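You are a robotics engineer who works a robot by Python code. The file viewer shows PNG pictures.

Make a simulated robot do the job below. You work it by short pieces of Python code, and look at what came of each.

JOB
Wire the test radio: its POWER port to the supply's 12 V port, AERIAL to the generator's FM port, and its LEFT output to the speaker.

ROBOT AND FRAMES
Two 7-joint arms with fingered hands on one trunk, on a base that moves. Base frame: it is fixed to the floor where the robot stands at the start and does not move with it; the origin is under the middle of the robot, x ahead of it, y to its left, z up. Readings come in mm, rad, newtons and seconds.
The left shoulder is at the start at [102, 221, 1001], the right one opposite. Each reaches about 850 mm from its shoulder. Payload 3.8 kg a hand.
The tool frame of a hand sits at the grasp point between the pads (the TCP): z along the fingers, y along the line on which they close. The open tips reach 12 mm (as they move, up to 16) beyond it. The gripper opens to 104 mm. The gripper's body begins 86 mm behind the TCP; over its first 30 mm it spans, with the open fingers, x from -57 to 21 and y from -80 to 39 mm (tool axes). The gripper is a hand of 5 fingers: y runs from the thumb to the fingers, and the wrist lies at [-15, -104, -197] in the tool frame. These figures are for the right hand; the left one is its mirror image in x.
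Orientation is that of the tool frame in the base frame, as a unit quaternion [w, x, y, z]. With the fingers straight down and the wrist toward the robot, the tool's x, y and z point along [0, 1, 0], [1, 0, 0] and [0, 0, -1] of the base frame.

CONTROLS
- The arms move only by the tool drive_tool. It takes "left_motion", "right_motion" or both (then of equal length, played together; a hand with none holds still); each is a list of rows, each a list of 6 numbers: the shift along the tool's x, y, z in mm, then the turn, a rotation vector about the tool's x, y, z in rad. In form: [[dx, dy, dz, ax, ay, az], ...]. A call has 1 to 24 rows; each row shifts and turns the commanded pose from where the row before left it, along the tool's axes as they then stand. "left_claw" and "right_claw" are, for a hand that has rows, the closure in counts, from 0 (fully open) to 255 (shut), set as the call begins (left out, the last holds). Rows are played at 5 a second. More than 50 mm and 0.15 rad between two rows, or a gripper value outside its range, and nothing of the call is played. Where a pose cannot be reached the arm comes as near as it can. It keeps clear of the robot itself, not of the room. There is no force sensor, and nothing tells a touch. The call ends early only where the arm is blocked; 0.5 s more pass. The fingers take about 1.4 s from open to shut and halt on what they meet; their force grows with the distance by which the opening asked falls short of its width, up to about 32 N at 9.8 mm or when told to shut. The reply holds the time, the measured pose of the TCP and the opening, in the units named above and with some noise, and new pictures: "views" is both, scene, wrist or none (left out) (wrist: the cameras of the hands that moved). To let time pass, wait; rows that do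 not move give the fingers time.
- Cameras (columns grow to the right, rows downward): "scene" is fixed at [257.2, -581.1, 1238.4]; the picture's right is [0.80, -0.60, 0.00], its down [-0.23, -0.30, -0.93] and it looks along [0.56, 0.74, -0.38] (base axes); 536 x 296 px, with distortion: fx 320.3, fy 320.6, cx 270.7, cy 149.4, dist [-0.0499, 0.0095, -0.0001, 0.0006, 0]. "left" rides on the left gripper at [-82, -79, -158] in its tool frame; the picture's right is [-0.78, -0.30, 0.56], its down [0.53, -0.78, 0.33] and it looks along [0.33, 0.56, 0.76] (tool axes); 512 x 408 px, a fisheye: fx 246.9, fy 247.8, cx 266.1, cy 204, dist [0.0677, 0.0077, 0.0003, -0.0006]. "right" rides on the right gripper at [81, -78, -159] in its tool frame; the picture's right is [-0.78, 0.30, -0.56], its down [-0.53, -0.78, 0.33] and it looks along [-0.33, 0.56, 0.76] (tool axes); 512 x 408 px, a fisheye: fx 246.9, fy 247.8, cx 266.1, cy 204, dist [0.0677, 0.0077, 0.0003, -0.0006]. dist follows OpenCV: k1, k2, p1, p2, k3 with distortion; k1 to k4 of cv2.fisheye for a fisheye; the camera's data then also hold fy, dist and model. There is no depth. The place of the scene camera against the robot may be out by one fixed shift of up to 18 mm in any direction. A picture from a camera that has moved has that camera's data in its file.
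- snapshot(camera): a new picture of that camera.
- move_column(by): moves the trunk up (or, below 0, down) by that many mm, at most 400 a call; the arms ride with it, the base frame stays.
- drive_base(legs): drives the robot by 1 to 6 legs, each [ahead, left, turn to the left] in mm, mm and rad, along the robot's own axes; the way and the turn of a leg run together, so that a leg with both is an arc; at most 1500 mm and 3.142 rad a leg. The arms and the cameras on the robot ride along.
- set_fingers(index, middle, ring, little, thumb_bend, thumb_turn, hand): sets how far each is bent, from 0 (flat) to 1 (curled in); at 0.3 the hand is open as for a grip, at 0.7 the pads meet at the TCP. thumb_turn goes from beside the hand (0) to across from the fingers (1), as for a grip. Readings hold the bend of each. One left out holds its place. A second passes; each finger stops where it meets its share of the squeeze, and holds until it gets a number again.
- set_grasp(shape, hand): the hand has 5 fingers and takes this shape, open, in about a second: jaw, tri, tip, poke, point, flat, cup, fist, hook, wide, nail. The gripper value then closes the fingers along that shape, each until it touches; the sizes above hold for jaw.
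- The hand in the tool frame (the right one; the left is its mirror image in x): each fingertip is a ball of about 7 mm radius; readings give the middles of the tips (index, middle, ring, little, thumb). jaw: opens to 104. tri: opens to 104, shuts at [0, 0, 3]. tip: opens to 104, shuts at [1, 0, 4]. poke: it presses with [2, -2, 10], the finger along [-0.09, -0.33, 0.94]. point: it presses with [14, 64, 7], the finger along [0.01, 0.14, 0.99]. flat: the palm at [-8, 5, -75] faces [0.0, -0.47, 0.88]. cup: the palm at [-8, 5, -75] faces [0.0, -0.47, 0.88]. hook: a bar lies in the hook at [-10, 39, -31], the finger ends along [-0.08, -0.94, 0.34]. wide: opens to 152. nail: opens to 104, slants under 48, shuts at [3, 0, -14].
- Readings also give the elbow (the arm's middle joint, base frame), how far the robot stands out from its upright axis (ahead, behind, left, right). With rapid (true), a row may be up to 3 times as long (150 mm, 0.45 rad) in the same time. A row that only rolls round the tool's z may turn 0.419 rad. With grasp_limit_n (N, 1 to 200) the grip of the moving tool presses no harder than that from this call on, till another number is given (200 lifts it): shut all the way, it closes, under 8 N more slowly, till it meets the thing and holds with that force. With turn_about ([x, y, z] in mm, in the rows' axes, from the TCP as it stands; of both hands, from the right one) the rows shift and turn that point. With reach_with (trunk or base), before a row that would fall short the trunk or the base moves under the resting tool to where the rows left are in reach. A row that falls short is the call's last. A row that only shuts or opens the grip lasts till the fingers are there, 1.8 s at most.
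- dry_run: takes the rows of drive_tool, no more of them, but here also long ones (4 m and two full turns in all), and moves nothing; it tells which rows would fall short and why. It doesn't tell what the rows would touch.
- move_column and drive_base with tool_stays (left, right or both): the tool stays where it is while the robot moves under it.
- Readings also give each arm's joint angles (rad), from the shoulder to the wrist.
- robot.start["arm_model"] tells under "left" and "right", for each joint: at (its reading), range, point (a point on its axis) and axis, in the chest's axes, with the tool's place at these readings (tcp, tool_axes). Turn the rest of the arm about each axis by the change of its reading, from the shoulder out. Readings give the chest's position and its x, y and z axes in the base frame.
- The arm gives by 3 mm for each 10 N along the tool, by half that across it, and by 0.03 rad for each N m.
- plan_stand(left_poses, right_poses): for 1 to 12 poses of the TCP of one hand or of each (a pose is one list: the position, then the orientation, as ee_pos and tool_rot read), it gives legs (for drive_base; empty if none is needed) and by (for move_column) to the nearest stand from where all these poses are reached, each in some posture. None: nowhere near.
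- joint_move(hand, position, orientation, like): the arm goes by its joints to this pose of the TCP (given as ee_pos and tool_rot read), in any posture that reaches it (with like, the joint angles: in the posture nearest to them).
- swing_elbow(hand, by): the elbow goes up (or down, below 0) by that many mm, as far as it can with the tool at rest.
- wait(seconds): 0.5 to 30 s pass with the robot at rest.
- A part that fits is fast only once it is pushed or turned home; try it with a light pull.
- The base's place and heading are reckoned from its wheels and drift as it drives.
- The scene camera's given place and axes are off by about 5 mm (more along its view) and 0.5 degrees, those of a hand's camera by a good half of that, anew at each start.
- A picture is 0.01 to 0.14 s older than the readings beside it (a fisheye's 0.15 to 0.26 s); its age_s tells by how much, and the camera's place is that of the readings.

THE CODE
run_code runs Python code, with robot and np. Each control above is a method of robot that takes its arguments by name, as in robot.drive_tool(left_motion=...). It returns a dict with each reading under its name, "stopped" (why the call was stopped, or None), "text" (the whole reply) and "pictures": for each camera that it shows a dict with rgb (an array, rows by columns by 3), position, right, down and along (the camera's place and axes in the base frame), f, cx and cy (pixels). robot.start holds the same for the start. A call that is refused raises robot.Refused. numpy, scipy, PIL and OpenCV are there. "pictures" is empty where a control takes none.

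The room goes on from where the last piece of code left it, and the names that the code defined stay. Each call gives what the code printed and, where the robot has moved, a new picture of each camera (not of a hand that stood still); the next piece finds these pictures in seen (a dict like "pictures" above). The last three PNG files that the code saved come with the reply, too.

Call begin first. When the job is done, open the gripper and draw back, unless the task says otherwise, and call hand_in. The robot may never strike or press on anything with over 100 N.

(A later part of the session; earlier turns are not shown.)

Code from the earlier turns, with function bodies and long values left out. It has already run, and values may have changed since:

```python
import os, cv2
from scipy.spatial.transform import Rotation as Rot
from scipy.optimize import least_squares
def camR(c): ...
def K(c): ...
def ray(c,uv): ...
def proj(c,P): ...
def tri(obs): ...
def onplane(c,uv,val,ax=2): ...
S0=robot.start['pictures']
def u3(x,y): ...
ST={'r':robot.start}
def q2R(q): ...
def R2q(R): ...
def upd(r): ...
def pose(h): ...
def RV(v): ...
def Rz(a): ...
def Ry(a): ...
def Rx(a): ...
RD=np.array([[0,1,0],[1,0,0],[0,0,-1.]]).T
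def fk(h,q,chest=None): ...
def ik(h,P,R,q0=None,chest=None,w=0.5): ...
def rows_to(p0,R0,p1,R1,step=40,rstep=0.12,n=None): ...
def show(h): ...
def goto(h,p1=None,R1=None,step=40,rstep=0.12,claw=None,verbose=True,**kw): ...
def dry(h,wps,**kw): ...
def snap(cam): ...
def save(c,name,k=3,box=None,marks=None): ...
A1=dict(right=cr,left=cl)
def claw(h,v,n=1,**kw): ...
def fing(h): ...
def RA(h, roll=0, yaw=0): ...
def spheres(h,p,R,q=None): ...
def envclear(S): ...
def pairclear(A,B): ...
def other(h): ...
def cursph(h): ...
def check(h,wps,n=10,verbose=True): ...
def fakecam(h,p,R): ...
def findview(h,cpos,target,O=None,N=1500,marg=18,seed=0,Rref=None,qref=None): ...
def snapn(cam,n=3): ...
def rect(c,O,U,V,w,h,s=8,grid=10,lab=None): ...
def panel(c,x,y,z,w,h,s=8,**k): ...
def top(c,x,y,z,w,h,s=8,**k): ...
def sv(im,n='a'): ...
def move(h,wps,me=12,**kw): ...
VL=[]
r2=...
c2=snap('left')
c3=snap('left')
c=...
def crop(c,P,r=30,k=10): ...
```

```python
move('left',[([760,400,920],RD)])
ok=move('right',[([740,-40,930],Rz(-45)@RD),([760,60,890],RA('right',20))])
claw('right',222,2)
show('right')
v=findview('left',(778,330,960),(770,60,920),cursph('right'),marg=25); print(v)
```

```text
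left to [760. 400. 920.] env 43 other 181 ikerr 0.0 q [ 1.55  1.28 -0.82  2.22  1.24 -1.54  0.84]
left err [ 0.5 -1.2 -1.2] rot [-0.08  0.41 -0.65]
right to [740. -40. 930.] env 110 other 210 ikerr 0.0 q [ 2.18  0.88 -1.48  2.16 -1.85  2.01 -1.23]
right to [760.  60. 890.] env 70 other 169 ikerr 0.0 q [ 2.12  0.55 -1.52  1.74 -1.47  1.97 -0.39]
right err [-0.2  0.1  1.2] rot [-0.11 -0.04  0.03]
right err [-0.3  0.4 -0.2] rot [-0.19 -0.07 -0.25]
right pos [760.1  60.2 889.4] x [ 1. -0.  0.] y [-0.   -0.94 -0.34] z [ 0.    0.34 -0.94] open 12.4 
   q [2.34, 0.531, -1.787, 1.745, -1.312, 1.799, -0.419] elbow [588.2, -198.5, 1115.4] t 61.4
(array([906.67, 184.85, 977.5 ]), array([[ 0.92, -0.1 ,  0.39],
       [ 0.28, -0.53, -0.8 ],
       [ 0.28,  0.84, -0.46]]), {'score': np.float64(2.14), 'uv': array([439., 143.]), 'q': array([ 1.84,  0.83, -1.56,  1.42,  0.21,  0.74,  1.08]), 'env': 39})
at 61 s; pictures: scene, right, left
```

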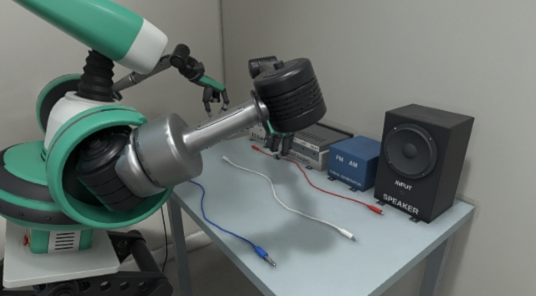

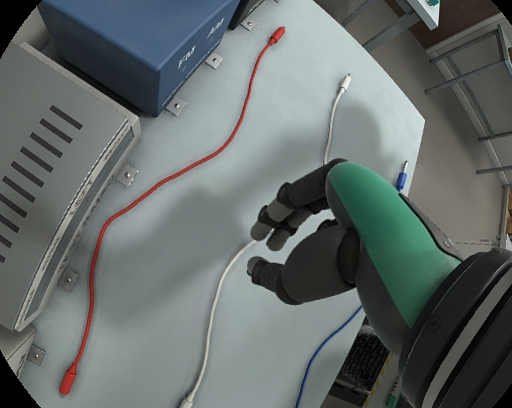

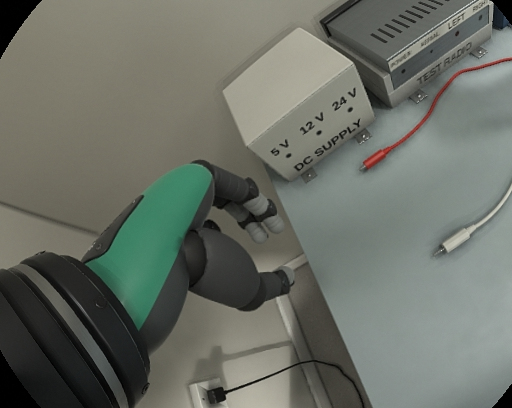

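```python
p,R,_=v
p0,R0=pose('left'); rv=Rot.from_matrix(R0.T@R).as_rotvec()
ok=move('left',[([850,330,1000],R0@RV(rv*.5)),(p,R)])
upd(robot.wait(seconds=0.5)); c=snapn('left'); HV=c
pr,Rr=pose('right')
sv(rect(c,pr-60*Rr[:,2],Rr[:,0],Rr[:,2],200,200,5))
show('left')
```

```text
left to [ 850.  330. 1000.] env 80 other 171 ikerr 0.0 q [ 1.39  1.22 -0.69  1.99  1.57 -0.78  0.04]
left to [906.67 184.85 977.5 ] env 30 other 91 ikerr 0.0 q [ 1.19  0.49 -0.46  1.42  2.16 -0.95 -1.38]
left err [1.7 2.  0.1] rot [ 0.19 -0.15  0.35]
left err [-1.87 -0.15  0.1 ] rot [ 0.01 -0.04 -0.41]
left pos [904.4 184.8 977.1] x [0.92 0.27 0.28] y [-0.1  -0.53  0.84] z [ 0.38 -0.8  -0.46] open 25.0 
   q [1.203, 0.527, -0.504, 1.44, 2.208, -0.925, -1.389] elbow [567.3, 502.7, 859.8] t 66.1
at 66 s; pictures: scene, left, a.png
```

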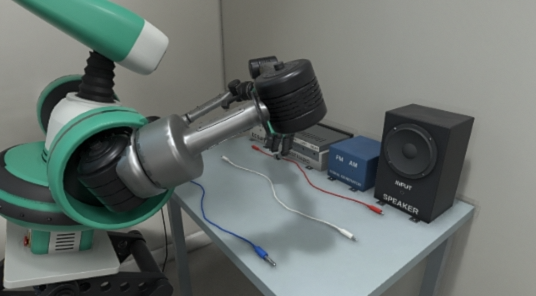

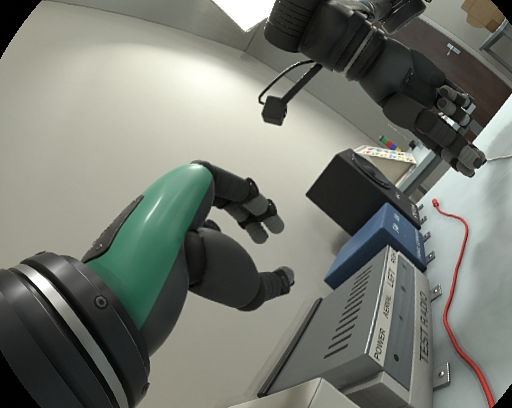

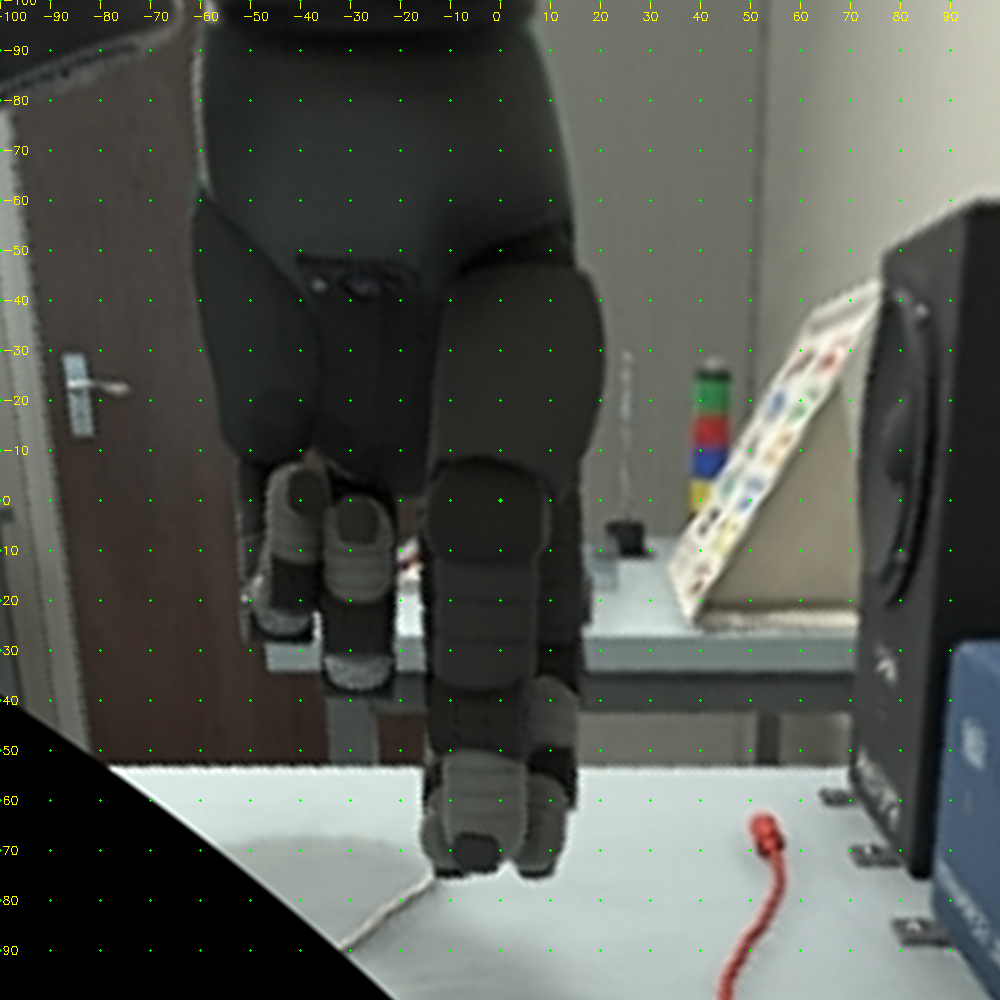

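```python
ok=move('right',[([750,20,890],Rz(-45)@RD),([750,20,880],RD)])
claw('right',200,2); fing('right')
upd(robot.wait(seconds=0.5)); c=snapn('left')
pr,Rr=pose('right')
sv(rect(c,pr-60*Rr[:,2]+8*Rr[:,0],Rr[:,1],Rr[:,2],200,200,5))
show('right')
```

```text
right to [750.  20. 890.] env 70 other 80 ikerr 0.0 q [ 2.46  0.64 -1.88  2.08 -1.71  1.75 -1.03]
right to [750.  20. 880.] env 60 other 119 ikerr 0.0 q [ 2.44  0.95 -1.88  2.26 -1.88  1.31 -1.78]
right err [ 1.  -0.3 -0.4] rot [-0.11 -0.04 -0.08]
right err [1.5 1.5 0.4] rot [-0.16  0.    0.4 ]
tri open 20.9 bend [0.61, 0.62, 0.95, 0.96, 0.62, 1.0] tips [[8.1, 18.1, 4.1], [-8.2, 18.4, 3.9], [-24.7, -7.2, -54.7], [-35.7, -7.9, -62.2], [-0.4, -19.2, 3.2]]
right pos [751.8  21.5 880.1] x [-0.01  1.   -0.  ] y [1.   0.01 0.  ] z [ 0. -0. -1.] open 20.9 
   q [2.449, 0.951, -1.887, 2.265, -1.871, 1.304, -1.785] elbow [514.1, -297.2, 1097.8] t 71.4
at 71 s; pictures: scene, right, a.png
```

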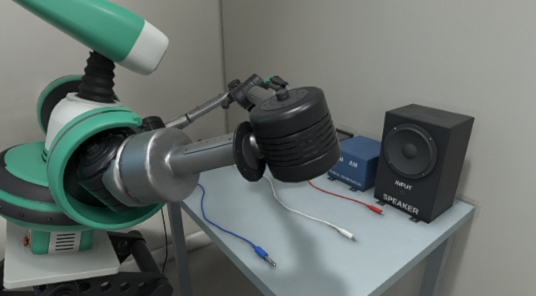

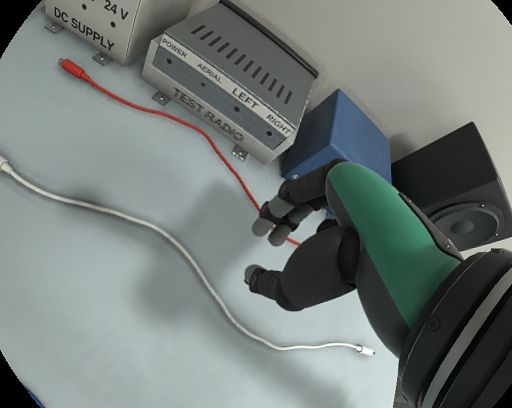

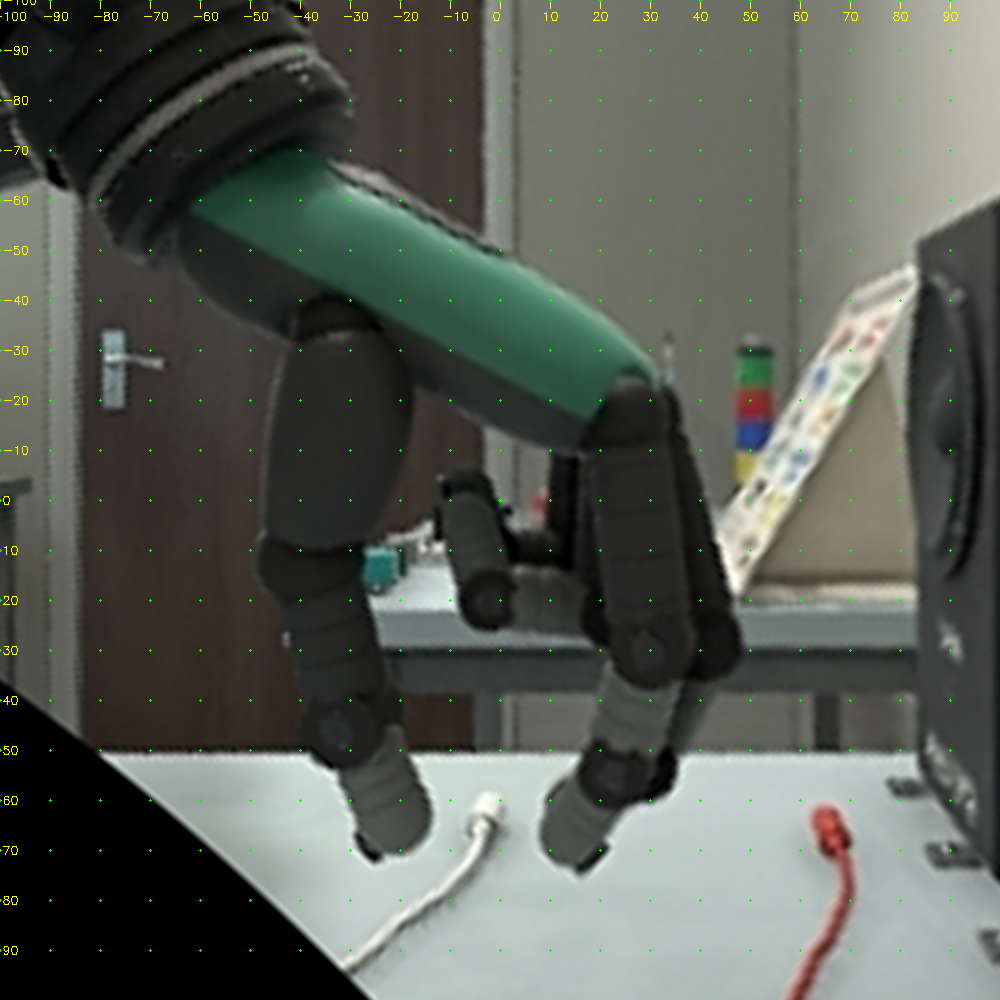

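```python
Rg=RD
pg=np.array([815,274,815.]); qg,e=ik('right',pg,Rg); print(qg,e)
O=spheres('right',pg,Rg,qg)
qref=np.array([1.45,1.52,-0.97,2.28,1.03,-1.1,0.87])
for cp in [(800,440,870),(800,430,900),(780,450,850),(800,410,920),(810,450,840)]:
    v=findview('left',cp,(815,285,810),O,marg=22,qref=qref,Rref=RD,N=3000)
    print(cp,v, None if v is None else fk('left',v[2]['q'])[2][3])
```

```text
[ 2.19  0.02 -1.84  1.5  -1.92  1.28 -1.56] 0.002003254318647371
(800, 440, 870) (array([682.02, 288.25, 901.32]), array([[-0.88, -0.48, -0.05],
       [ 0.23, -0.32, -0.92],
       [ 0.43, -0.82,  0.39]]), {'score': np.float64(2.96), 'uv': array([432.,  81.]), 'q': array([ 1.21,  1.33, -1.05,  1.88,  2.78, -1.38,  1.95]), 'env': 24}) [432.44 643.78 955.27]
(800, 430, 900) (array([672.05, 283.18, 901.28]), array([[-0.9 , -0.4 , -0.14],
       [ 0.23, -0.19, -0.95],
       [ 0.36, -0.89,  0.27]]), {'score': np.float64(2.82), 'uv': array([425.,  59.]), 'q': array([ 1.28,  1.33, -1.05,  1.92,  2.65, -1.39,  1.99]), 'env': 31}) [434.78 644.11 961.63]
(780, 450, 850) (array([890.79, 331.33, 957.58]), array([[ 0.2 , -0.5 ,  0.85],
       [ 0.33, -0.78, -0.53],
       [ 0.92,  0.39,  0.01]]), {'score': np.float64(2.66), 'uv': array([440.,  67.]), 'q': array([ 1.36,  1.2 , -1.12,  1.66,  0.19,  0.8 ,  0.01]), 'env': 22}) [467.56 629.27 948.56]
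(800, 410, 920) None None
(810, 450, 840) (array([705.55, 294.05, 891.95]), array([[-0.69, -0.73,  0.06],
       [ 0.17, -0.24, -0.96],
       [ 0.71, -0.65,  0.28]]), {'score': np.float64(3.12), 'uv': array([445., 169.]), 'q': array([ 1.27,  1.23, -1.08,  1.75,  2.77, -1.49,  2.31]), 'env': 26}) [455.78 633.33 944.09]
at 71 s; pictures: none, as the robot has not moved
```

```python
p0,R0=pose('left'); R1=Rx(-35)@RD; rv=Rot.from_matrix(R0.T@R1).as_rotvec()
ok=move('left',[([850,330,1000],R0@RV(rv*.4)),([800,450,950],R1),([800,520,850],R1)]); show('left')
ok=ok and move('right',[([775,180,870],RD),([775,270,835],RD)]); show('right')
def step(h,d=(0,0,0),rv=(0,0,0),n=1,pr=True,**kw):
    # base-frame shift d (mm) and turn rv (deg), as increments of the commanded pose
    p,R=pose(h); rows=rows_to(p,R,p+np.array(d,float),RV(np.radians(rv))@R,n=n)
    r=upd(robot.drive_tool(**{h+'_motion':rows},**kw)); p1,R1=pose(h)
    if pr: print(h,'pos',p1,'d',p1-p,'drot',np.degrees(Rot.from_matrix(R1@R.T).as_rotvec()),'open',r[h+'_opening'],'tips',np.array(r[h+'_fingertips'])[[0,1,4]].ravel())
    return r
if ok:
    for i in range(6): step('right',(0,0,-1))
```

```text
left to [ 850.  330. 1000.] env 48 other 177 ikerr 0.0 q [ 1.12  1.18 -0.49  1.84  2.19 -0.68 -0.52]
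left to [800. 450. 950.] env 78 other 257 ikerr 0.0 q [ 1.24  1.51 -0.6   1.87  1.88 -1.06  0.54]
left to [800. 520. 850.] env 92 other 347 ikerr 0.0 q [ 1.08  1.63 -0.8   1.74  2.15 -0.82  0.11]
left err [0.6 1.4 0.2] rot [0.03 0.   0.36]
left err [2.2 0.5 0.5] rot [-0.41 -0.13  0.13]
left err [-1.1  0.8 -1.4] rot [ 0.28 -0.05 -0.15]
left pos [798.9 520.8 848.6] x [ 0.    0.82 -0.57] y [ 1. -0.  0.] z [-0.   -0.57 -0.82] open 25.0 
   q [1.031, 1.646, -0.75, 1.752, 2.159, -0.806, 0.105] elbow [366.4, 662.6, 1019.8] t 76.7
right to [775. 180. 870.] env 50 other 241 ikerr 0.0 q [ 2.35  0.36 -1.82  1.91 -1.85  1.34 -1.54]
right to [775. 270. 835.] env 15 other 154 ikerr 0.0 q [ 2.26  0.05 -1.82  1.66 -1.88  1.34 -1.47]
right err [ 0.3 -0.8  0.1] rot [ 0.49  0.32 -0.16]
right err [ 0.8 -1.  -3. ] rot [-0.41 -0.08 -0.32]
right pos [775.8 269.  832. ] x [ 0.01  1.   -0.01] y [ 1.   -0.01  0.  ] z [ 0.   -0.01 -1.  ] open 21.0 
   q [2.279, 0.051, -1.817, 1.66, -1.874, 1.354, -1.466] elbow [625.0, -59.8, 1098.9] t 79.5
right pos [776.3 269.3 831.5] d [ 0.5  0.3 -0.5] drot [0. 0. 0.] open 21.0 tips [  8.1  18.1   4.1  -8.2  18.4   3.9  -0.4 -19.2   3.2]
right pos [775.5 269.  831.4] d [-0.8 -0.3 -0.1] drot [0. 0. 0.] open 21.0 tips [  8.1  18.1   4.1  -8.2  18.4   3.9  -0.4 -19.2   3.2]
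right pos [775.7 269.2 831. ] d [ 0.2  0.2 -0.4] drot [0. 0. 0.] open 21.0 tips [  8.1  18.1   4.1  -8.2  18.4   3.9  -0.4 -19.2   3.2]
right pos [775.8 269.6 829.7] d [ 0.1  0.4 -1.3] drot [0. 0. 0.] open 21.0 tips [  8.1  18.1   4.1  -8.2  18.4   3.9  -0.4 -19.2   3.2]
right pos [776.7 270.  829.5] d [ 0.9  0.4 -0.2] drot [0. 0. 0.] open 21.0 tips [  8.1  18.1   4.1  -8.2  18.4   3.9  -0.4 -19.2   3.2]
right pos [776.6 270.3 828.2] d [-0.1  0.3 -1.3] drot [0. 0. 0.] open 21.0 tips [  8.1  18.1   4.1  -8.2  18.4   3.9  -0.4 -19.2   3.2]
at 83 s; pictures: scene, right, left
```

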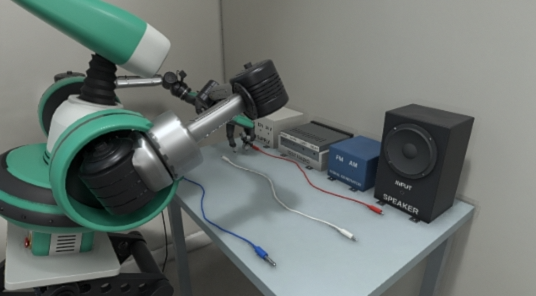

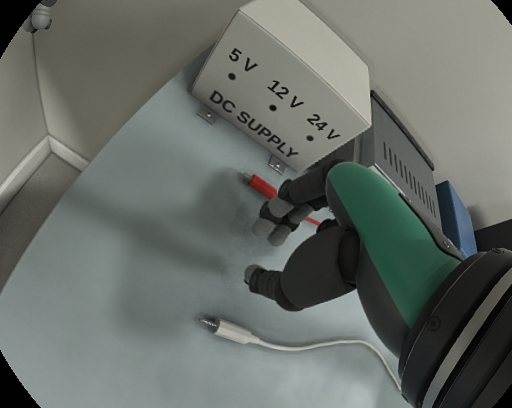

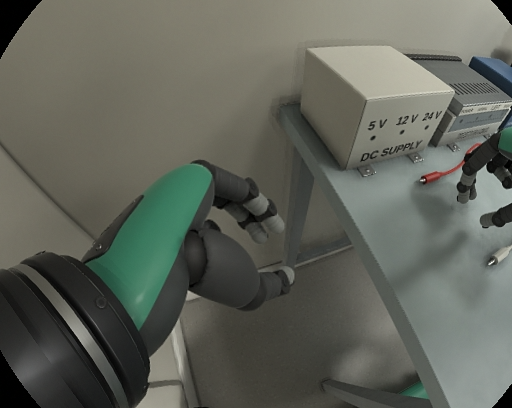

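```python
def gray(im): 
    g=cv2.cvtColor(im,cv2.COLOR_RGB2GRAY).astype(np.float32); return g/g.mean()
def shift(a,b,s,mode=cv2.MOTION_TRANSLATION,mask=None):
    ga,gb=gray(a),gray(b); (dx,dy),_=cv2.phaseCorrelate(ga-ga.mean(),gb-gb.mean(),cv2.createHanningWindow(ga.shape[::-1],cv2.CV_32F))
    W=np.array([[1,0,dx],[0,1,dy]],np.float32)
    try: cc,W=cv2.findTransformECC(ga,gb,W,mode,(3,100,1e-6),mask,5)
    except Exception as e: return np.array([np.nan]*2)
    return W[:,2]/s
def withpose(c,c0):
    d=dict(c0); d['rgb']=c['rgb']; return d
c0=snap('right'); prev=panel(c0,891,317,848,125,75,3,grid=0)
z0=pose('right')[0][2]; tot=0
for i in range(12):
    r=step('right',(0,0,-1.5),pr=False); upd(robot.wait(seconds=0.5))
    c=snap('right'); im=panel(withpose(c,c0),891,317,848,125,75,3,grid=0); s=shift(prev,im,3); prev=im; tot+=s
    p,R=pose('right'); print(i,p,'img',s,tot,np.array(ST['r']['right_fingertips'])[[0,1,4]].ravel(),ST['r']['right_opening'])
    if p[2]-(z0-1.5*(i+1))>2.5 or p[2]<811: break
```

```text
0 [776.3 270.5 825.9] img [ 0.83 -1.3 ] [ 0.83 -1.3 ] [  8.1  18.1   4.1  -8.2  18.4   3.9  -0.4 -19.2   3.2] 21.0
1 [775.9 269.9 825.7] img [-0.58 -0.84] [ 0.25 -2.14] [  8.1  18.1   4.1  -8.2  18.4   3.9  -0.4 -19.2   3.2] 21.0
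2 [776.2 270.7 824.2] img [ 0.28 -1.37] [ 0.52 -3.51] [  8.1  18.1   4.1  -8.2  18.4   3.9  -0.4 -19.2   3.2] 21.0
3 [776.3 269.8 822.9] img [-0.79 -1.65] [-0.26 -5.16] [  8.1  18.1   4.1  -8.2  18.4   3.9  -0.4 -19.2   3.2] 21.0
4 [777.  269.2 821.2] img [ 0.21 -1.37] [-0.06 -6.52] [  8.1  18.1   4.1  -8.2  18.4   3.9  -0.4 -19.2   3.2] 21.0
5 [776.  270.4 818.9] img [ 0.17 -1.27] [ 0.12 -7.79] [  8.1  18.1   4.1  -8.2  18.4   3.9  -0.4 -19.2   3.2] 21.0
6 [776.5 268.  817.8] img [-0.73 -1.69] [-0.61 -9.48] [  8.1  18.1   4.1  -8.2  18.4   3.9  -0.4 -19.2   3.2] 21.0
7 [775.6 271.  816.2] img [ 0.77 -2.2 ] [  0.16 -11.68] [  8.1  18.1   4.1  -8.2  18.4   3.9  -0.4 -19.2   3.2] 21.0
8 [776.6 271.2 814.8] img [ 0.6  -1.86] [  0.76 -13.54] [  8.1  18.1   4.1  -8.2  18.4   3.9  -0.4 -19.2   3.2] 21.0
9 [776.7 269.7 813.5] img [-0.44 -1.25] [  0.32 -14.8 ] [  8.1  18.1   4.1  -8.2  18.4   3.9  -0.4 -19.2   3.2] 21.0
10 [776.  270.8 812.3] img [ 0.2  -0.71] [  0.52 -15.5 ] [  8.1  18.1   4.1  -8.2  18.4   3.9  -0.4 -19.2   3.2] 21.2
11 [775.9 271.  812.2] img [ 0.13 -0.24] [  0.65 -15.74] [  8.1  18.1   4.1  -8.2  18.4   3.9  -0.4 -19.2   3.2] 21.3
at 95 s; pictures: scene, right
```

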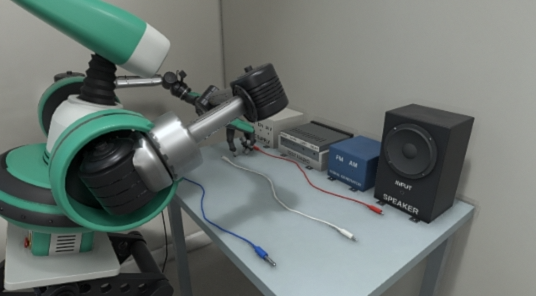

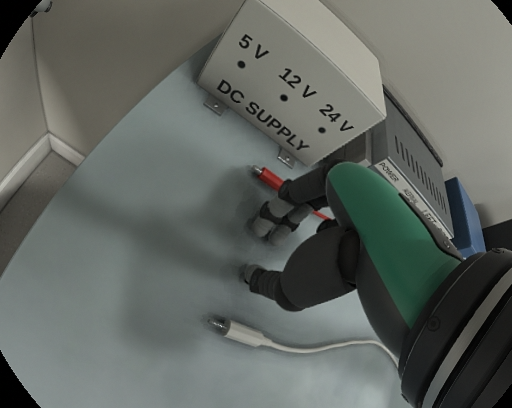

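```python
step('right',(0,0,25),n=2)
claw('right',130,3); fing('right')
goto('right',[790,272,838],RD)
upd(robot.wait(seconds=0.5)); c=snapn('right'); VR=[c]
sv(np.hstack([top(c,850,280,805.3,100,100,7),top(c,850,280,800,100,100,7)]))
```

```text
right pos [774.9 269.  835.9] d [-1.  -2.  23.7] drot [-0.08 -0.24  0.  ] open 22.8 tips [  8.1  18.1   4.1  -8.2  18.4   3.9   0.1 -20.5   3.5]
tri open 49.3 bend [0.5, 0.5, 0.95, 0.96, 0.52, 1.0] tips [[8.7, 31.5, 4.1], [-9.3, 33.4, 4.3], [-24.7, -7.2, -54.7], [-35.7, -7.9, -62.2], [-0.1, -32.9, 3.1]]
right err [ 1.1  0.9 -1.5] rot [ 0.32 -0.16  0.16]
at 98 s; pictures: scene, right, a.png
```

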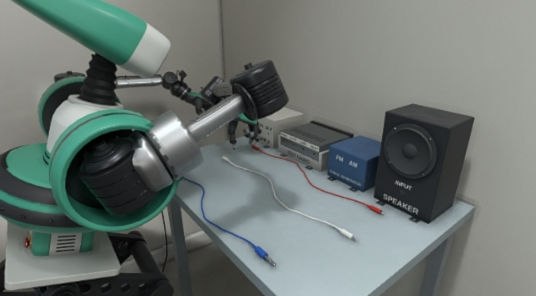

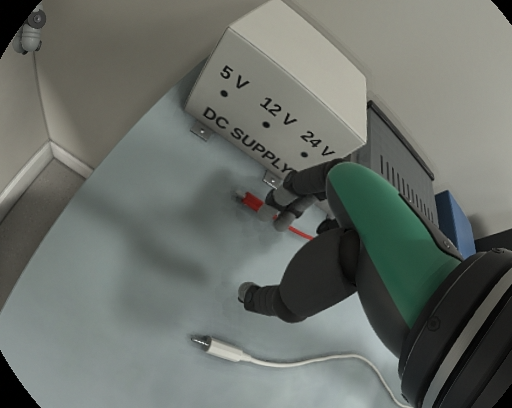

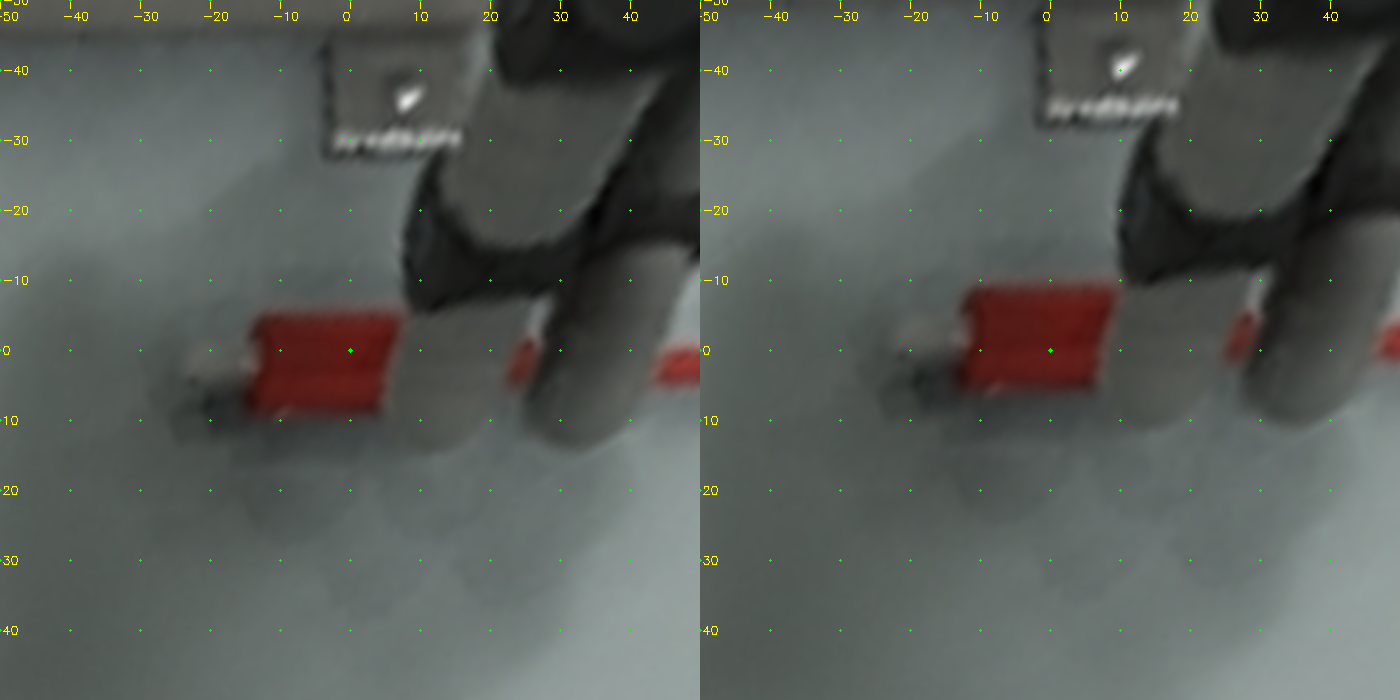

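```python
def tipsW(c):
    p,R=c['tool']; return p+c['tips']@R.T
def cropm(c,P,r=30,k=10,balls=(),pts=(),lines=()):
    im=crop(c,P,r,k); u,v=proj(c,P); f=lambda Q: tuple(np.round(((proj(c,Q)-[u-r,v-r])*k)*16).astype(int).tolist())
    for B,rad in balls:
        d=B-c['position']; d/=np.linalg.norm(d); a=np.cross(d,[0.3,0.5,0.8]); a/=np.linalg.norm(a); b=np.cross(d,a)
        pp=np.array([f(B+rad*(np.cos(t)*a+np.sin(t)*b)) for t in np.linspace(0,2*np.pi,30)],np.int32)
        cv2.polylines(im,[pp],True,(0,255,0),1,cv2.LINE_AA,4)
    for Q in pts: cv2.circle(im,f(Q),32,(255,255,0),-1,cv2.LINE_AA,4)
    for L in lines: cv2.polylines(im,[np.array([f(Q) for Q in L],np.int32)],False,(0,255,255),1,cv2.LINE_AA,4)
    return im
def bright(im,g=0.6): return (255*(im/255.)**g).astype(np.uint8)
cl=VL[3]
sv(bright(np.hstack([cropm(x,x['tool'][0],65,6,[(B,7) for B in tipsW(x)[[0,1,4]]]) for x in (VR[0],cl)])))
for x in (VR[0],)+tuple(VL):
    p,R=x['tool']; print(R.T@(x['position']-p), np.degrees(Rot.from_matrix(R.T@camR(x)).as_rotvec()))
```

```text
[  80.02  -75.92 -159.97] [-38.68  38.52 143.61]
[ -80.13  -77.28 -159.98] [ -38.44  -38.49 -143.57]
[ -81.22  -77.99 -158.57] [ -38.75  -38.46 -143.65]
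[ -82.76  -79.5  -157.71] [ -38.44  -38.38 -143.63]
[ -81.77  -76.8  -158.08] [ -38.71  -38.48 -143.47]
at 98 s; pictures: a.png
```

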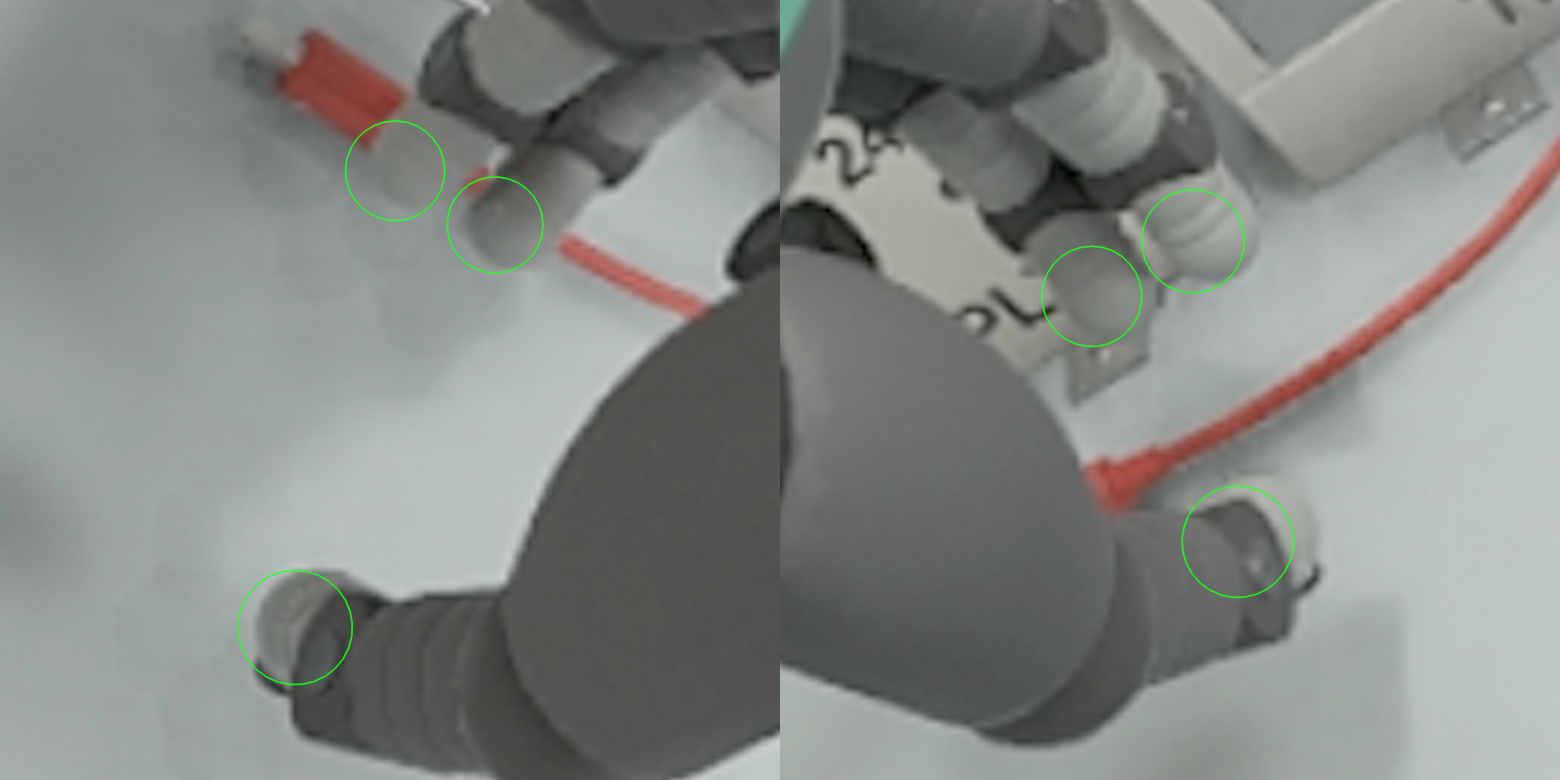

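```python
from scipy import ndimage as ndi
LM={'5V':[892,364,849],'12V':[892,318,849],'24V':[893,271,849],'POWER':[894,188,849],'AERIAL':[894,141,849],'LEFT':[895,95,849],'RIGHT':[896,48,849],'FM':[898,-46,849],'AM':[899,-93,849],'INPUT':[903,-238,849]}
LM={k:np.array(v,float) for k,v in LM.items()}
HD={'5V':6.8,'12V':6.8,'24V':6.8,'POWER':6.5,'AERIAL':4.5,'LEFT':7.3,'RIGHT':7.3,'FM':4.5,'AM':4.5,'INPUT':7.3}
def findhole(c,name,P=None,W=26,s=8):
    P=LM[name] if P is None else np.array(P,float)
    u,v=proj(c,P)
    if not(8<u<c['rgb'].shape[1]-8 and 8<v<c['rgb'].shape[0]-8): return None
    im=panel(c,*P,W,W,s,grid=0); g=cv2.cvtColor(im,cv2.COLOR_RGB2GRAY).astype(np.float32)
    r=HD[name]/2*s; n=int(r*1.7); yy,xx=np.mgrid[-n:n+1,-n:n+1]; rr=np.hypot(xx,yy)
    T=(1/(1+np.exp(-(rr-r)/(0.35*s)))).astype(np.float32)
    m=cv2.matchTemplate(g,T,cv2.TM_CCOEFF_NORMED); j,i=np.unravel_index(m.argmax(),m.shape); sc=m[j,i]
    if not(0<i<m.shape[1]-1 and 0<j<m.shape[0]-1): return None
    di=0.5*(m[j,i-1]-m[j,i+1])/(m[j,i-1]-2*sc+m[j,i+1]); dj=0.5*(m[j-1,i]-m[j+1,i])/(m[j-1,i]-2*sc+m[j+1,i])
    a=(i+di+n+.5)/s-W/2; b=(j+dj+n+.5)/s-W/2
    Q=P+np.array([0,-a,-b]); return proj(c,Q),Q,float(sc)
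c0['tool']=None
views=[('left',c) for c in VL]+[('left',seen['left'])]*0+[('right',c0),('right',VR[0])]
# more views of the right camera, in several attitudes
for p,R in [([790,230,860],Ry(-25)@RD),([780,150,860],Rx(20)@Ry(-15)@RD),([790,120,870],Rz(-25)@Ry(-15)@RD),([800,40,855],Ry(-25)@RD),([790,-40,855],Rz(15)@Ry(-20)@RD)]:
    if not move('right',[(p,R)],verbose=False): break
    upd(robot.wait(seconds=0.5)); views.append(('right',snapn('right')))
views.append(('left',snapn('left')))
OBS=[]
for vi,(h,c) in enumerate(views):
    s=''
    for n in LM:
        f=findhole(c,n,W=30)
        if f and f[2]>0.86: OBS.append((vi,n,f[0])); s+=' %s(%.1f,%.1f;%.2f)'%(n,f[1][1],f[1][2],f[2])
    print(vi,h,s)
```

```text
right to [790. 230. 860.] env 19 other 155 ikerr 0.0 q [ 2.39  0.13 -1.95  1.98 -2.3   1.44 -1.13]
right to [780. 150. 860.] env 40 other 215 ikerr 0.0 q [ 2.4   0.65 -1.98  2.26 -2.35  1.11 -1.06]
right to [790. 120. 870.] env 42 other 258 ikerr 0.0 q [ 2.47  0.31 -1.95  1.99 -1.96  1.62 -1.06]
right to [800.  40. 855.] env 35 other 268 ikerr 0.0 q [ 2.53  0.78 -2.23  2.36 -2.55  1.22 -1.26]
right to [790. -40. 855.] env 35 other 400 ikerr 0.0 q [ 2.73  1.3  -2.41  2.39 -2.37  0.78 -1.95]
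0 left  5V(363.7,848.9;1.00) 12V(316.4,849.5;1.00) 24V(269.1,849.1;0.99)
1 left  5V(366.0,848.0;0.99) 12V(318.4,848.4;0.99) 24V(271.1,848.1;1.00) POWER(188.4,848.2;0.98) AERIAL(141.8,848.6;0.98) LEFT(94.7,848.3;0.99) RIGHT(47.5,848.0;0.99)
2 left  24V(268.4,847.4;0.99) POWER(185.5,847.4;0.98) AERIAL(138.5,847.7;0.99) LEFT(91.5,847.5;0.98) RIGHT(44.3,847.3;0.98)
3 left  POWER(187.6,849.8;0.98) AERIAL(140.7,849.9;0.98) LEFT(93.9,849.8;0.99) RIGHT(47.1,849.6;0.98)
4 right  5V(365.9,853.7;1.00) 12V(319.2,854.5;0.99) 24V(272.5,854.6;0.99)
5 right  5V(365.7,854.2;1.00) 12V(319.0,855.0;1.00) 24V(272.1,855.0;0.99)
6 right  5V(366.1,851.8;1.00) 12V(318.8,852.4;1.00) 24V(271.6,852.4;0.99)
7 right  5V(365.8,852.2;0.98) 12V(318.3,852.9;0.99) 24V(271.5,852.9;0.99) POWER(189.0,853.5;0.94) AERIAL(142.5,854.1;0.88)
8 right  12V(319.8,853.3;1.00) 24V(273.1,853.1;1.00) POWER(191.0,853.3;0.95) AERIAL(144.7,854.1;0.97) LEFT(98.1,853.9;0.97)
9 right  12V(318.8,851.1;0.99) 24V(272.1,851.2;1.00) POWER(189.5,851.6;0.96) AERIAL(142.3,852.1;0.91) LEFT(95.4,852.1;0.97) RIGHT(48.6,852.1;0.97)
10 right  12V(317.1,851.8;0.98) 24V(270.5,852.0;0.99) POWER(188.0,852.6;0.98) AERIAL(140.6,853.3;0.96) LEFT(94.1,853.3;0.98) RIGHT(47.4,853.4;0.98)
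11 left  5V(363.1,850.4;0.98) 12V(317.0,851.3;0.98) 24V(269.9,851.2;0.97) POWER(188.6,851.8;0.96) AERIAL(144.2,852.9;0.90) LEFT(97.6,852.9;0.90)
at 108 s; pictures: scene, right
```

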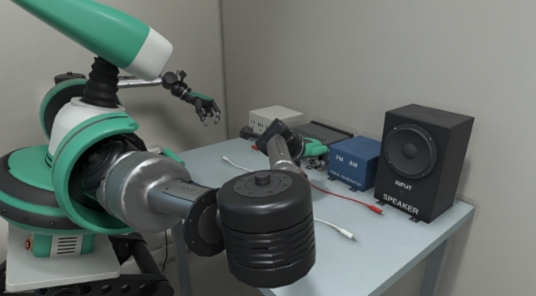

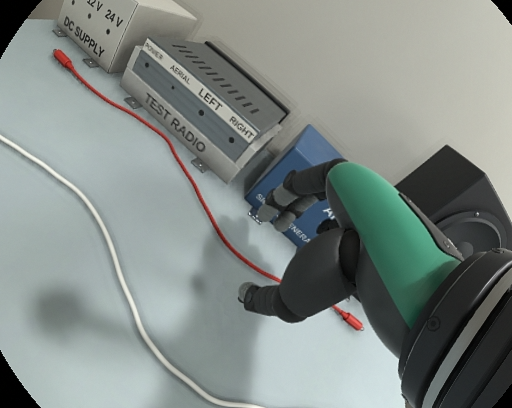

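```python
show('right'); print(ST['r']['chest position'],ST['r']['trunk travel left (down, up)'])
def adj(c,d):
    # d: shift (camera axes, mm) and turn (camera axes, deg)
    R=camR(c); o=dict(c); R2=R@RV(np.radians(d[3:6])); o.update(position=c['position']+R@d[:3],right=R2[:,0],down=R2[:,1],along=R2[:,2]); return o
names=[n for n in LM if sum(o[1]==n for o in OBS)>=3]
# fingertip offsets seen in own camera (px, picture minus projection, for the mean mount)
mean_mount={h:(np.mean([c['tool'][1].T@(c['position']-c['tool'][0]) for hh,c in views if hh==h and c.get('tool')],0), Rot.from_matrix([c['tool'][1].T@camR(c) for hh,c in views if hh==h and c.get('tool')]).mean().as_matrix()) for h in ['left','right']}
print(mean_mount)
def toolcam(h):
    c=dict(S0[h]); R=mean_mount[h][1]; c.update(position=mean_mount[h][0],right=R[:,0],down=R[:,1],along=R[:,2]); return c
TIPOBS=[]
for h,c,offs in [('right',VR[0],[(17,-14),(18,-9),(14,0)]),('left',VL[3],[(16,-5),(12,0),(22,-8)])]:
    for t,B,o in zip(c['tips'][[0,1,4]],tipsW(c)[[0,1,4]],offs): TIPOBS.append((h,t,proj(c,B)+np.array(o)/6))
def res(x):
    M={'left':x[0:6],'right':x[6:12]}; L={n:x[12+3*i:15+3*i] for i,n in enumerate(names)}; D=x[12+3*len(names):].reshape(-1,6)
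    cs=[adj(c,M[h]+D[i]) for i,(h,c) in enumerate(views)]
    r=[(proj(cs[vi],L[n])-uv)/0.15 for vi,n,uv in OBS if n in L]
    r+=[(proj(adj(toolcam(h),M[h]),t)-uv)/1.0 for h,t,uv in TIPOBS]
    r+=[(D/[.8,.8,.8,.15,.15,.15]).ravel(),(x[:12].reshape(2,6)/[3,3,3,.3,.3,.3]).ravel()]
    return np.concatenate(r)
x0=np.r_[np.zeros(12),np.concatenate([LM[n] for n in names]),np.zeros(6*len(views))]
s=least_squares(res,x0,loss='soft_l1',f_scale=2); x=s.x
MOUNT={'left':x[:6].copy(),'right':x[6:12].copy()}; print(MOUNT)
cov=np.linalg.inv(s.jac.T@s.jac); sd=np.sqrt(np.diag(cov)); print(sd[:12])
for i,n in enumerate(names): print(n,x[12+3*i:15+3*i],sd[12+3*i:15+3*i])
print(x[12+3*len(names):].reshape(-1,6)); print(np.std(s.fun[:2*len(OBS)])*.15)
```

```text
right pos [789.3 -41.5 854. ] x [-0.26  0.97  0.  ] y [0.91 0.24 0.34] z [ 0.33  0.09 -0.94] open 49.3 
   q [2.587, 1.347, -2.229, 2.391, -2.33, 0.826, -2.026] elbow [431.0, -355.3, 1033.2] t 107.5
[314.0, 146.6, 1004.9] [-93.0, 363.0]
{'left': (array([ -81.68,  -78.  , -158.79]), array([[-0.78,  0.53,  0.33],
       [-0.3 , -0.78,  0.56],
       [ 0.56,  0.33,  0.76]])), 'right': (array([  79.98,  -75.73, -159.14]), array([[-0.78, -0.53, -0.33],
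       [ 0.3 , -0.78,  0.56],
       [-0.56,  0.33,  0.76]]))}
{'left': array([-2.65, -0.88,  1.57, -0.15,  0.06,  0.  ]), 'right': array([-1.03,  1.94,  2.77,  0.17, -0.19,  0.18])}
[0.73 0.8  0.87 0.19 0.17 0.14 0.67 0.83 0.87 0.2  0.16 0.13]
5V [892.43 366.05 850.08] [0.71 0.59 0.79]
12V [893.27 319.   850.  ] [0.69 0.57 0.75]
24V [894.04 271.99 849.97] [0.68 0.56 0.73]
POWER [895.55 189.45 849.82] [0.77 0.56 0.74]
AERIAL [896.5  142.43 849.68] [0.84 0.57 0.77]
LEFT [897.37  95.44 849.59] [0.94 0.6  0.82]
RIGHT [898.31  48.41 849.46] [1.08 0.66 0.88]
[[ 0.21  0.26  0.26 -0.06  0.03 -0.03]
 [ 0.7  -0.97 -0.1   0.08  0.07 -0.06]
 [-1.29 -0.08  0.42  0.02 -0.14 -0.05]
 [ 0.39  0.19 -0.28 -0.02  0.07  0.01]
 [-0.35  0.04 -0.18  0.   -0.07  0.01]
 [-0.55 -0.04  0.16  0.01 -0.07 -0.04]
 [-0.07 -0.27  0.18  0.03 -0.    0.02]
 [ 0.33  0.21 -0.17 -0.03  0.06 -0.01]
 [ 0.49  0.16  0.17  0.02  0.09 -0.05]
 [ 0.26 -0.35 -0.01  0.06  0.01  0.04]
 [-0.35 -0.02 -0.05  0.   -0.08  0.08]
 [-0.05  0.03 -0.09 -0.02  0.01  0.11]]
0.026573866139133536
at 108 s; pictures: none, as the robot has not moved
```

```python
for i,n in enumerate(names): LM[n]=x[12+3*i:15+3*i].copy()
YAW=1.06
_snapn=snapn
def snapn(cam,n=3):
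    c=_snapn(cam,n)
    if cam!='scene': c=adj(c,MOUNT[cam]); c['h']=cam
    return c
def look(h,n=3):
    upd(robot.wait(seconds=0.5)); return snapn(h,n)
move('right',[([780,120,870],RD),([800,262,845],RD)],verbose=False)
c=look('right'); show('right')
ims=[top(c,845,280,805.4,70,40,10),top(adj(VL[0],MOUNT['left']),845,280,805.4,70,40,10),top(adj(views[7][1],MOUNT['right']),845,280,805.4,70,40,10),top(adj(views[6][1],MOUNT['right']),845,280,805.4,70,40,10)]
sv(bright(np.vstack([np.hstack(ims[:2]),np.hstack(ims[2:])]),0.7))
```

```text
right to [780. 120. 870.] env 35 other 300 ikerr 0.0 q [ 2.53  0.53 -1.95  2.03 -1.78  1.23 -1.61]
right to [800. 262. 845.] env 25 other 158 ikerr 0.0 q [ 2.4   0.05 -1.9   1.6  -1.75  1.24 -1.54]
right pos [798.8 262.7 846.7] x [0. 1. 0.] y [ 1. -0.  0.] z [ 0.  0. -1.] open 49.3 
   q [2.337, 0.061, -1.871, 1.606, -1.805, 1.267, -1.531] elbow [620.2, -62.8, 1117.0] t 111.4
at 111 s; pictures: scene, right, a.png
```

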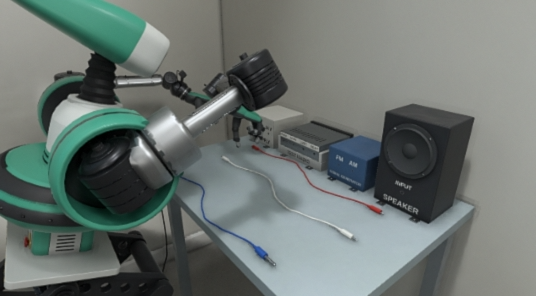

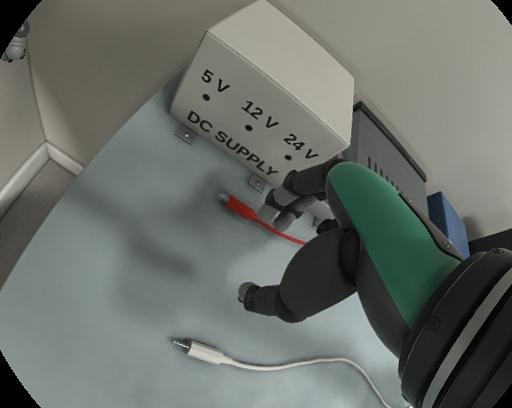

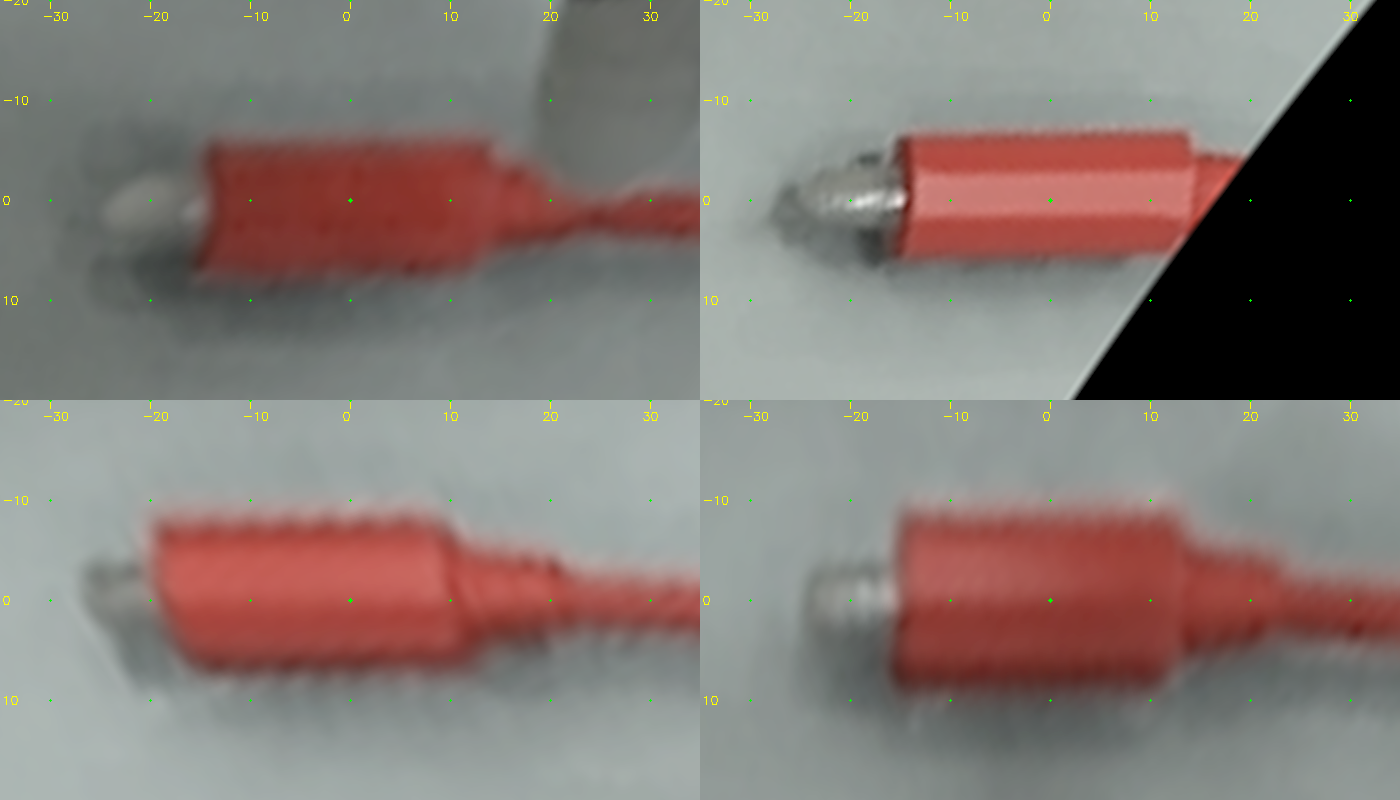

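```python
goto('right',[828.5,280,835],Rz(1)@RD,step=15)
c=look('right'); im1=cropm(c,pose('right')[0]+[15,0,-15],70,5)
goto('right',[828.5,280,814.2],Rz(1)@RD,step=6)
c=look('right'); im2=cropm(c,pose('right')[0]+[15,0,-5],70,5); fing('right')
sv(bright(np.hstack([im1,im2])))
```

```text
right err [-0.4 -1.   0.4] rot [0.24 0.08 0.3 ]
right err [ 0.3 -1.8 -2. ] rot [0.16 0.16 0.3 ]
tri open 49.3 bend [0.5, 0.5, 0.95, 0.96, 0.52, 1.0] tips [[8.7, 31.5, 4.1], [-9.3, 33.4, 4.3], [-24.7, -7.2, -54.7], [-35.7, -7.9, -62.2], [-0.1, -32.9, 3.1]]
at 115 s; pictures: scene, right, a.png
```

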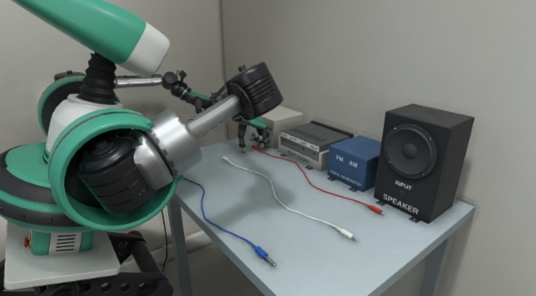

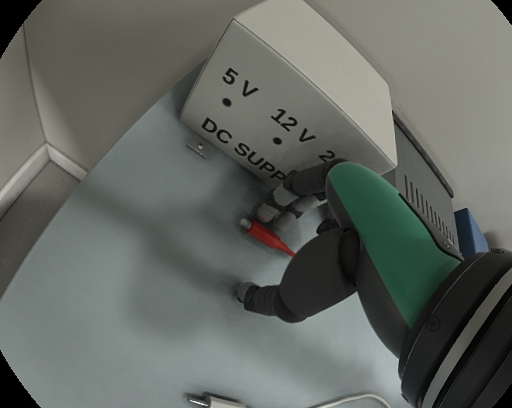

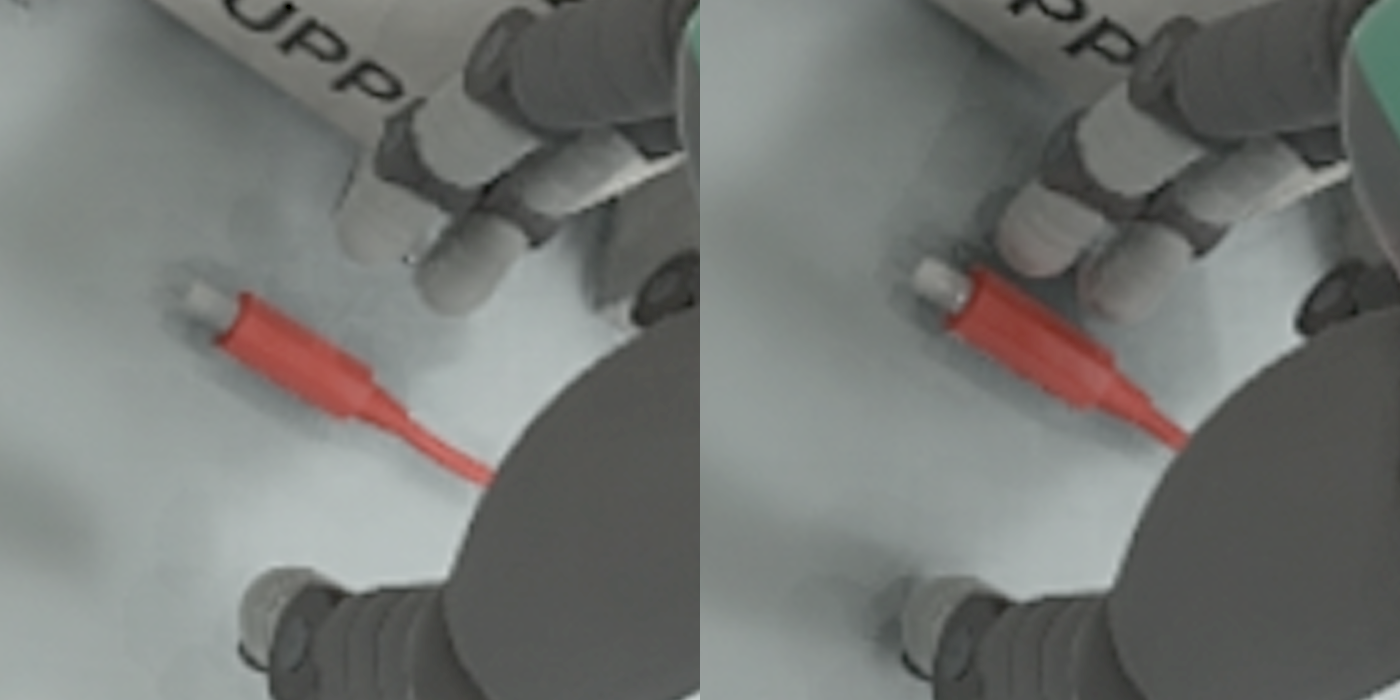

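```python
step('right',(0,1.5,1.0))
step('right',(-28,0,0),n=7)
step('right',(3,0,0))
step('right',(0,0,14),n=2)
claw('right',195,3)
goto('right',[818,275,828],Rz(1)@RD,step=10)
c=look('right'); fing('right')
sv(bright(np.hstack([cropm(c,pose('right')[0]+[0,0,-15],70,5),top(c,820,280,805.4,70,70,10)])))
```

```text
right pos [827.1 281.  813.4] d [-1.4  2.6  1.2] drot [0. 0. 0.] open 49.3 tips [  8.7  31.5   4.1  -9.3  33.4   4.3  -0.1 -32.9   3.1]
right pos [800.5 280.6 813.2] d [-26.6  -0.4  -0.2] drot [ 0.   -0.16 -0.  ] open 49.4 tips [  8.7  31.5   4.1  -9.3  33.4   4.3  -0.1 -32.9   3.1]
right pos [802.7 280.7 812. ] d [ 2.2  0.1 -1.2] drot [-0.    0.16  0.  ] open 49.4 tips [  8.7  31.5   4.1  -9.3  33.4   4.3  -0.1 -32.9   3.1]
right pos [803.4 280.  827.3] d [ 0.7 -0.7 15.3] drot [-0.    0.   -0.08] open 49.4 tips [  8.7  31.5   4.1  -9.3  33.4   4.3  -0.1 -32.9   3.1]
right err [0.3 1.4 0.7] rot [ 0.24  0.08 -0.19]
tri open 23.7 bend [0.6, 0.61, 0.95, 0.96, 0.61, 1.0] tips [[8.7, 19.2, 3.9], [-9.1, 19.2, 3.8], [-25.3, -6.5, -56.3], [-36.9, -8.1, -62.7], [-0.2, -20.2, 3.6]]
at 121 s; pictures: scene, right, a.png
```

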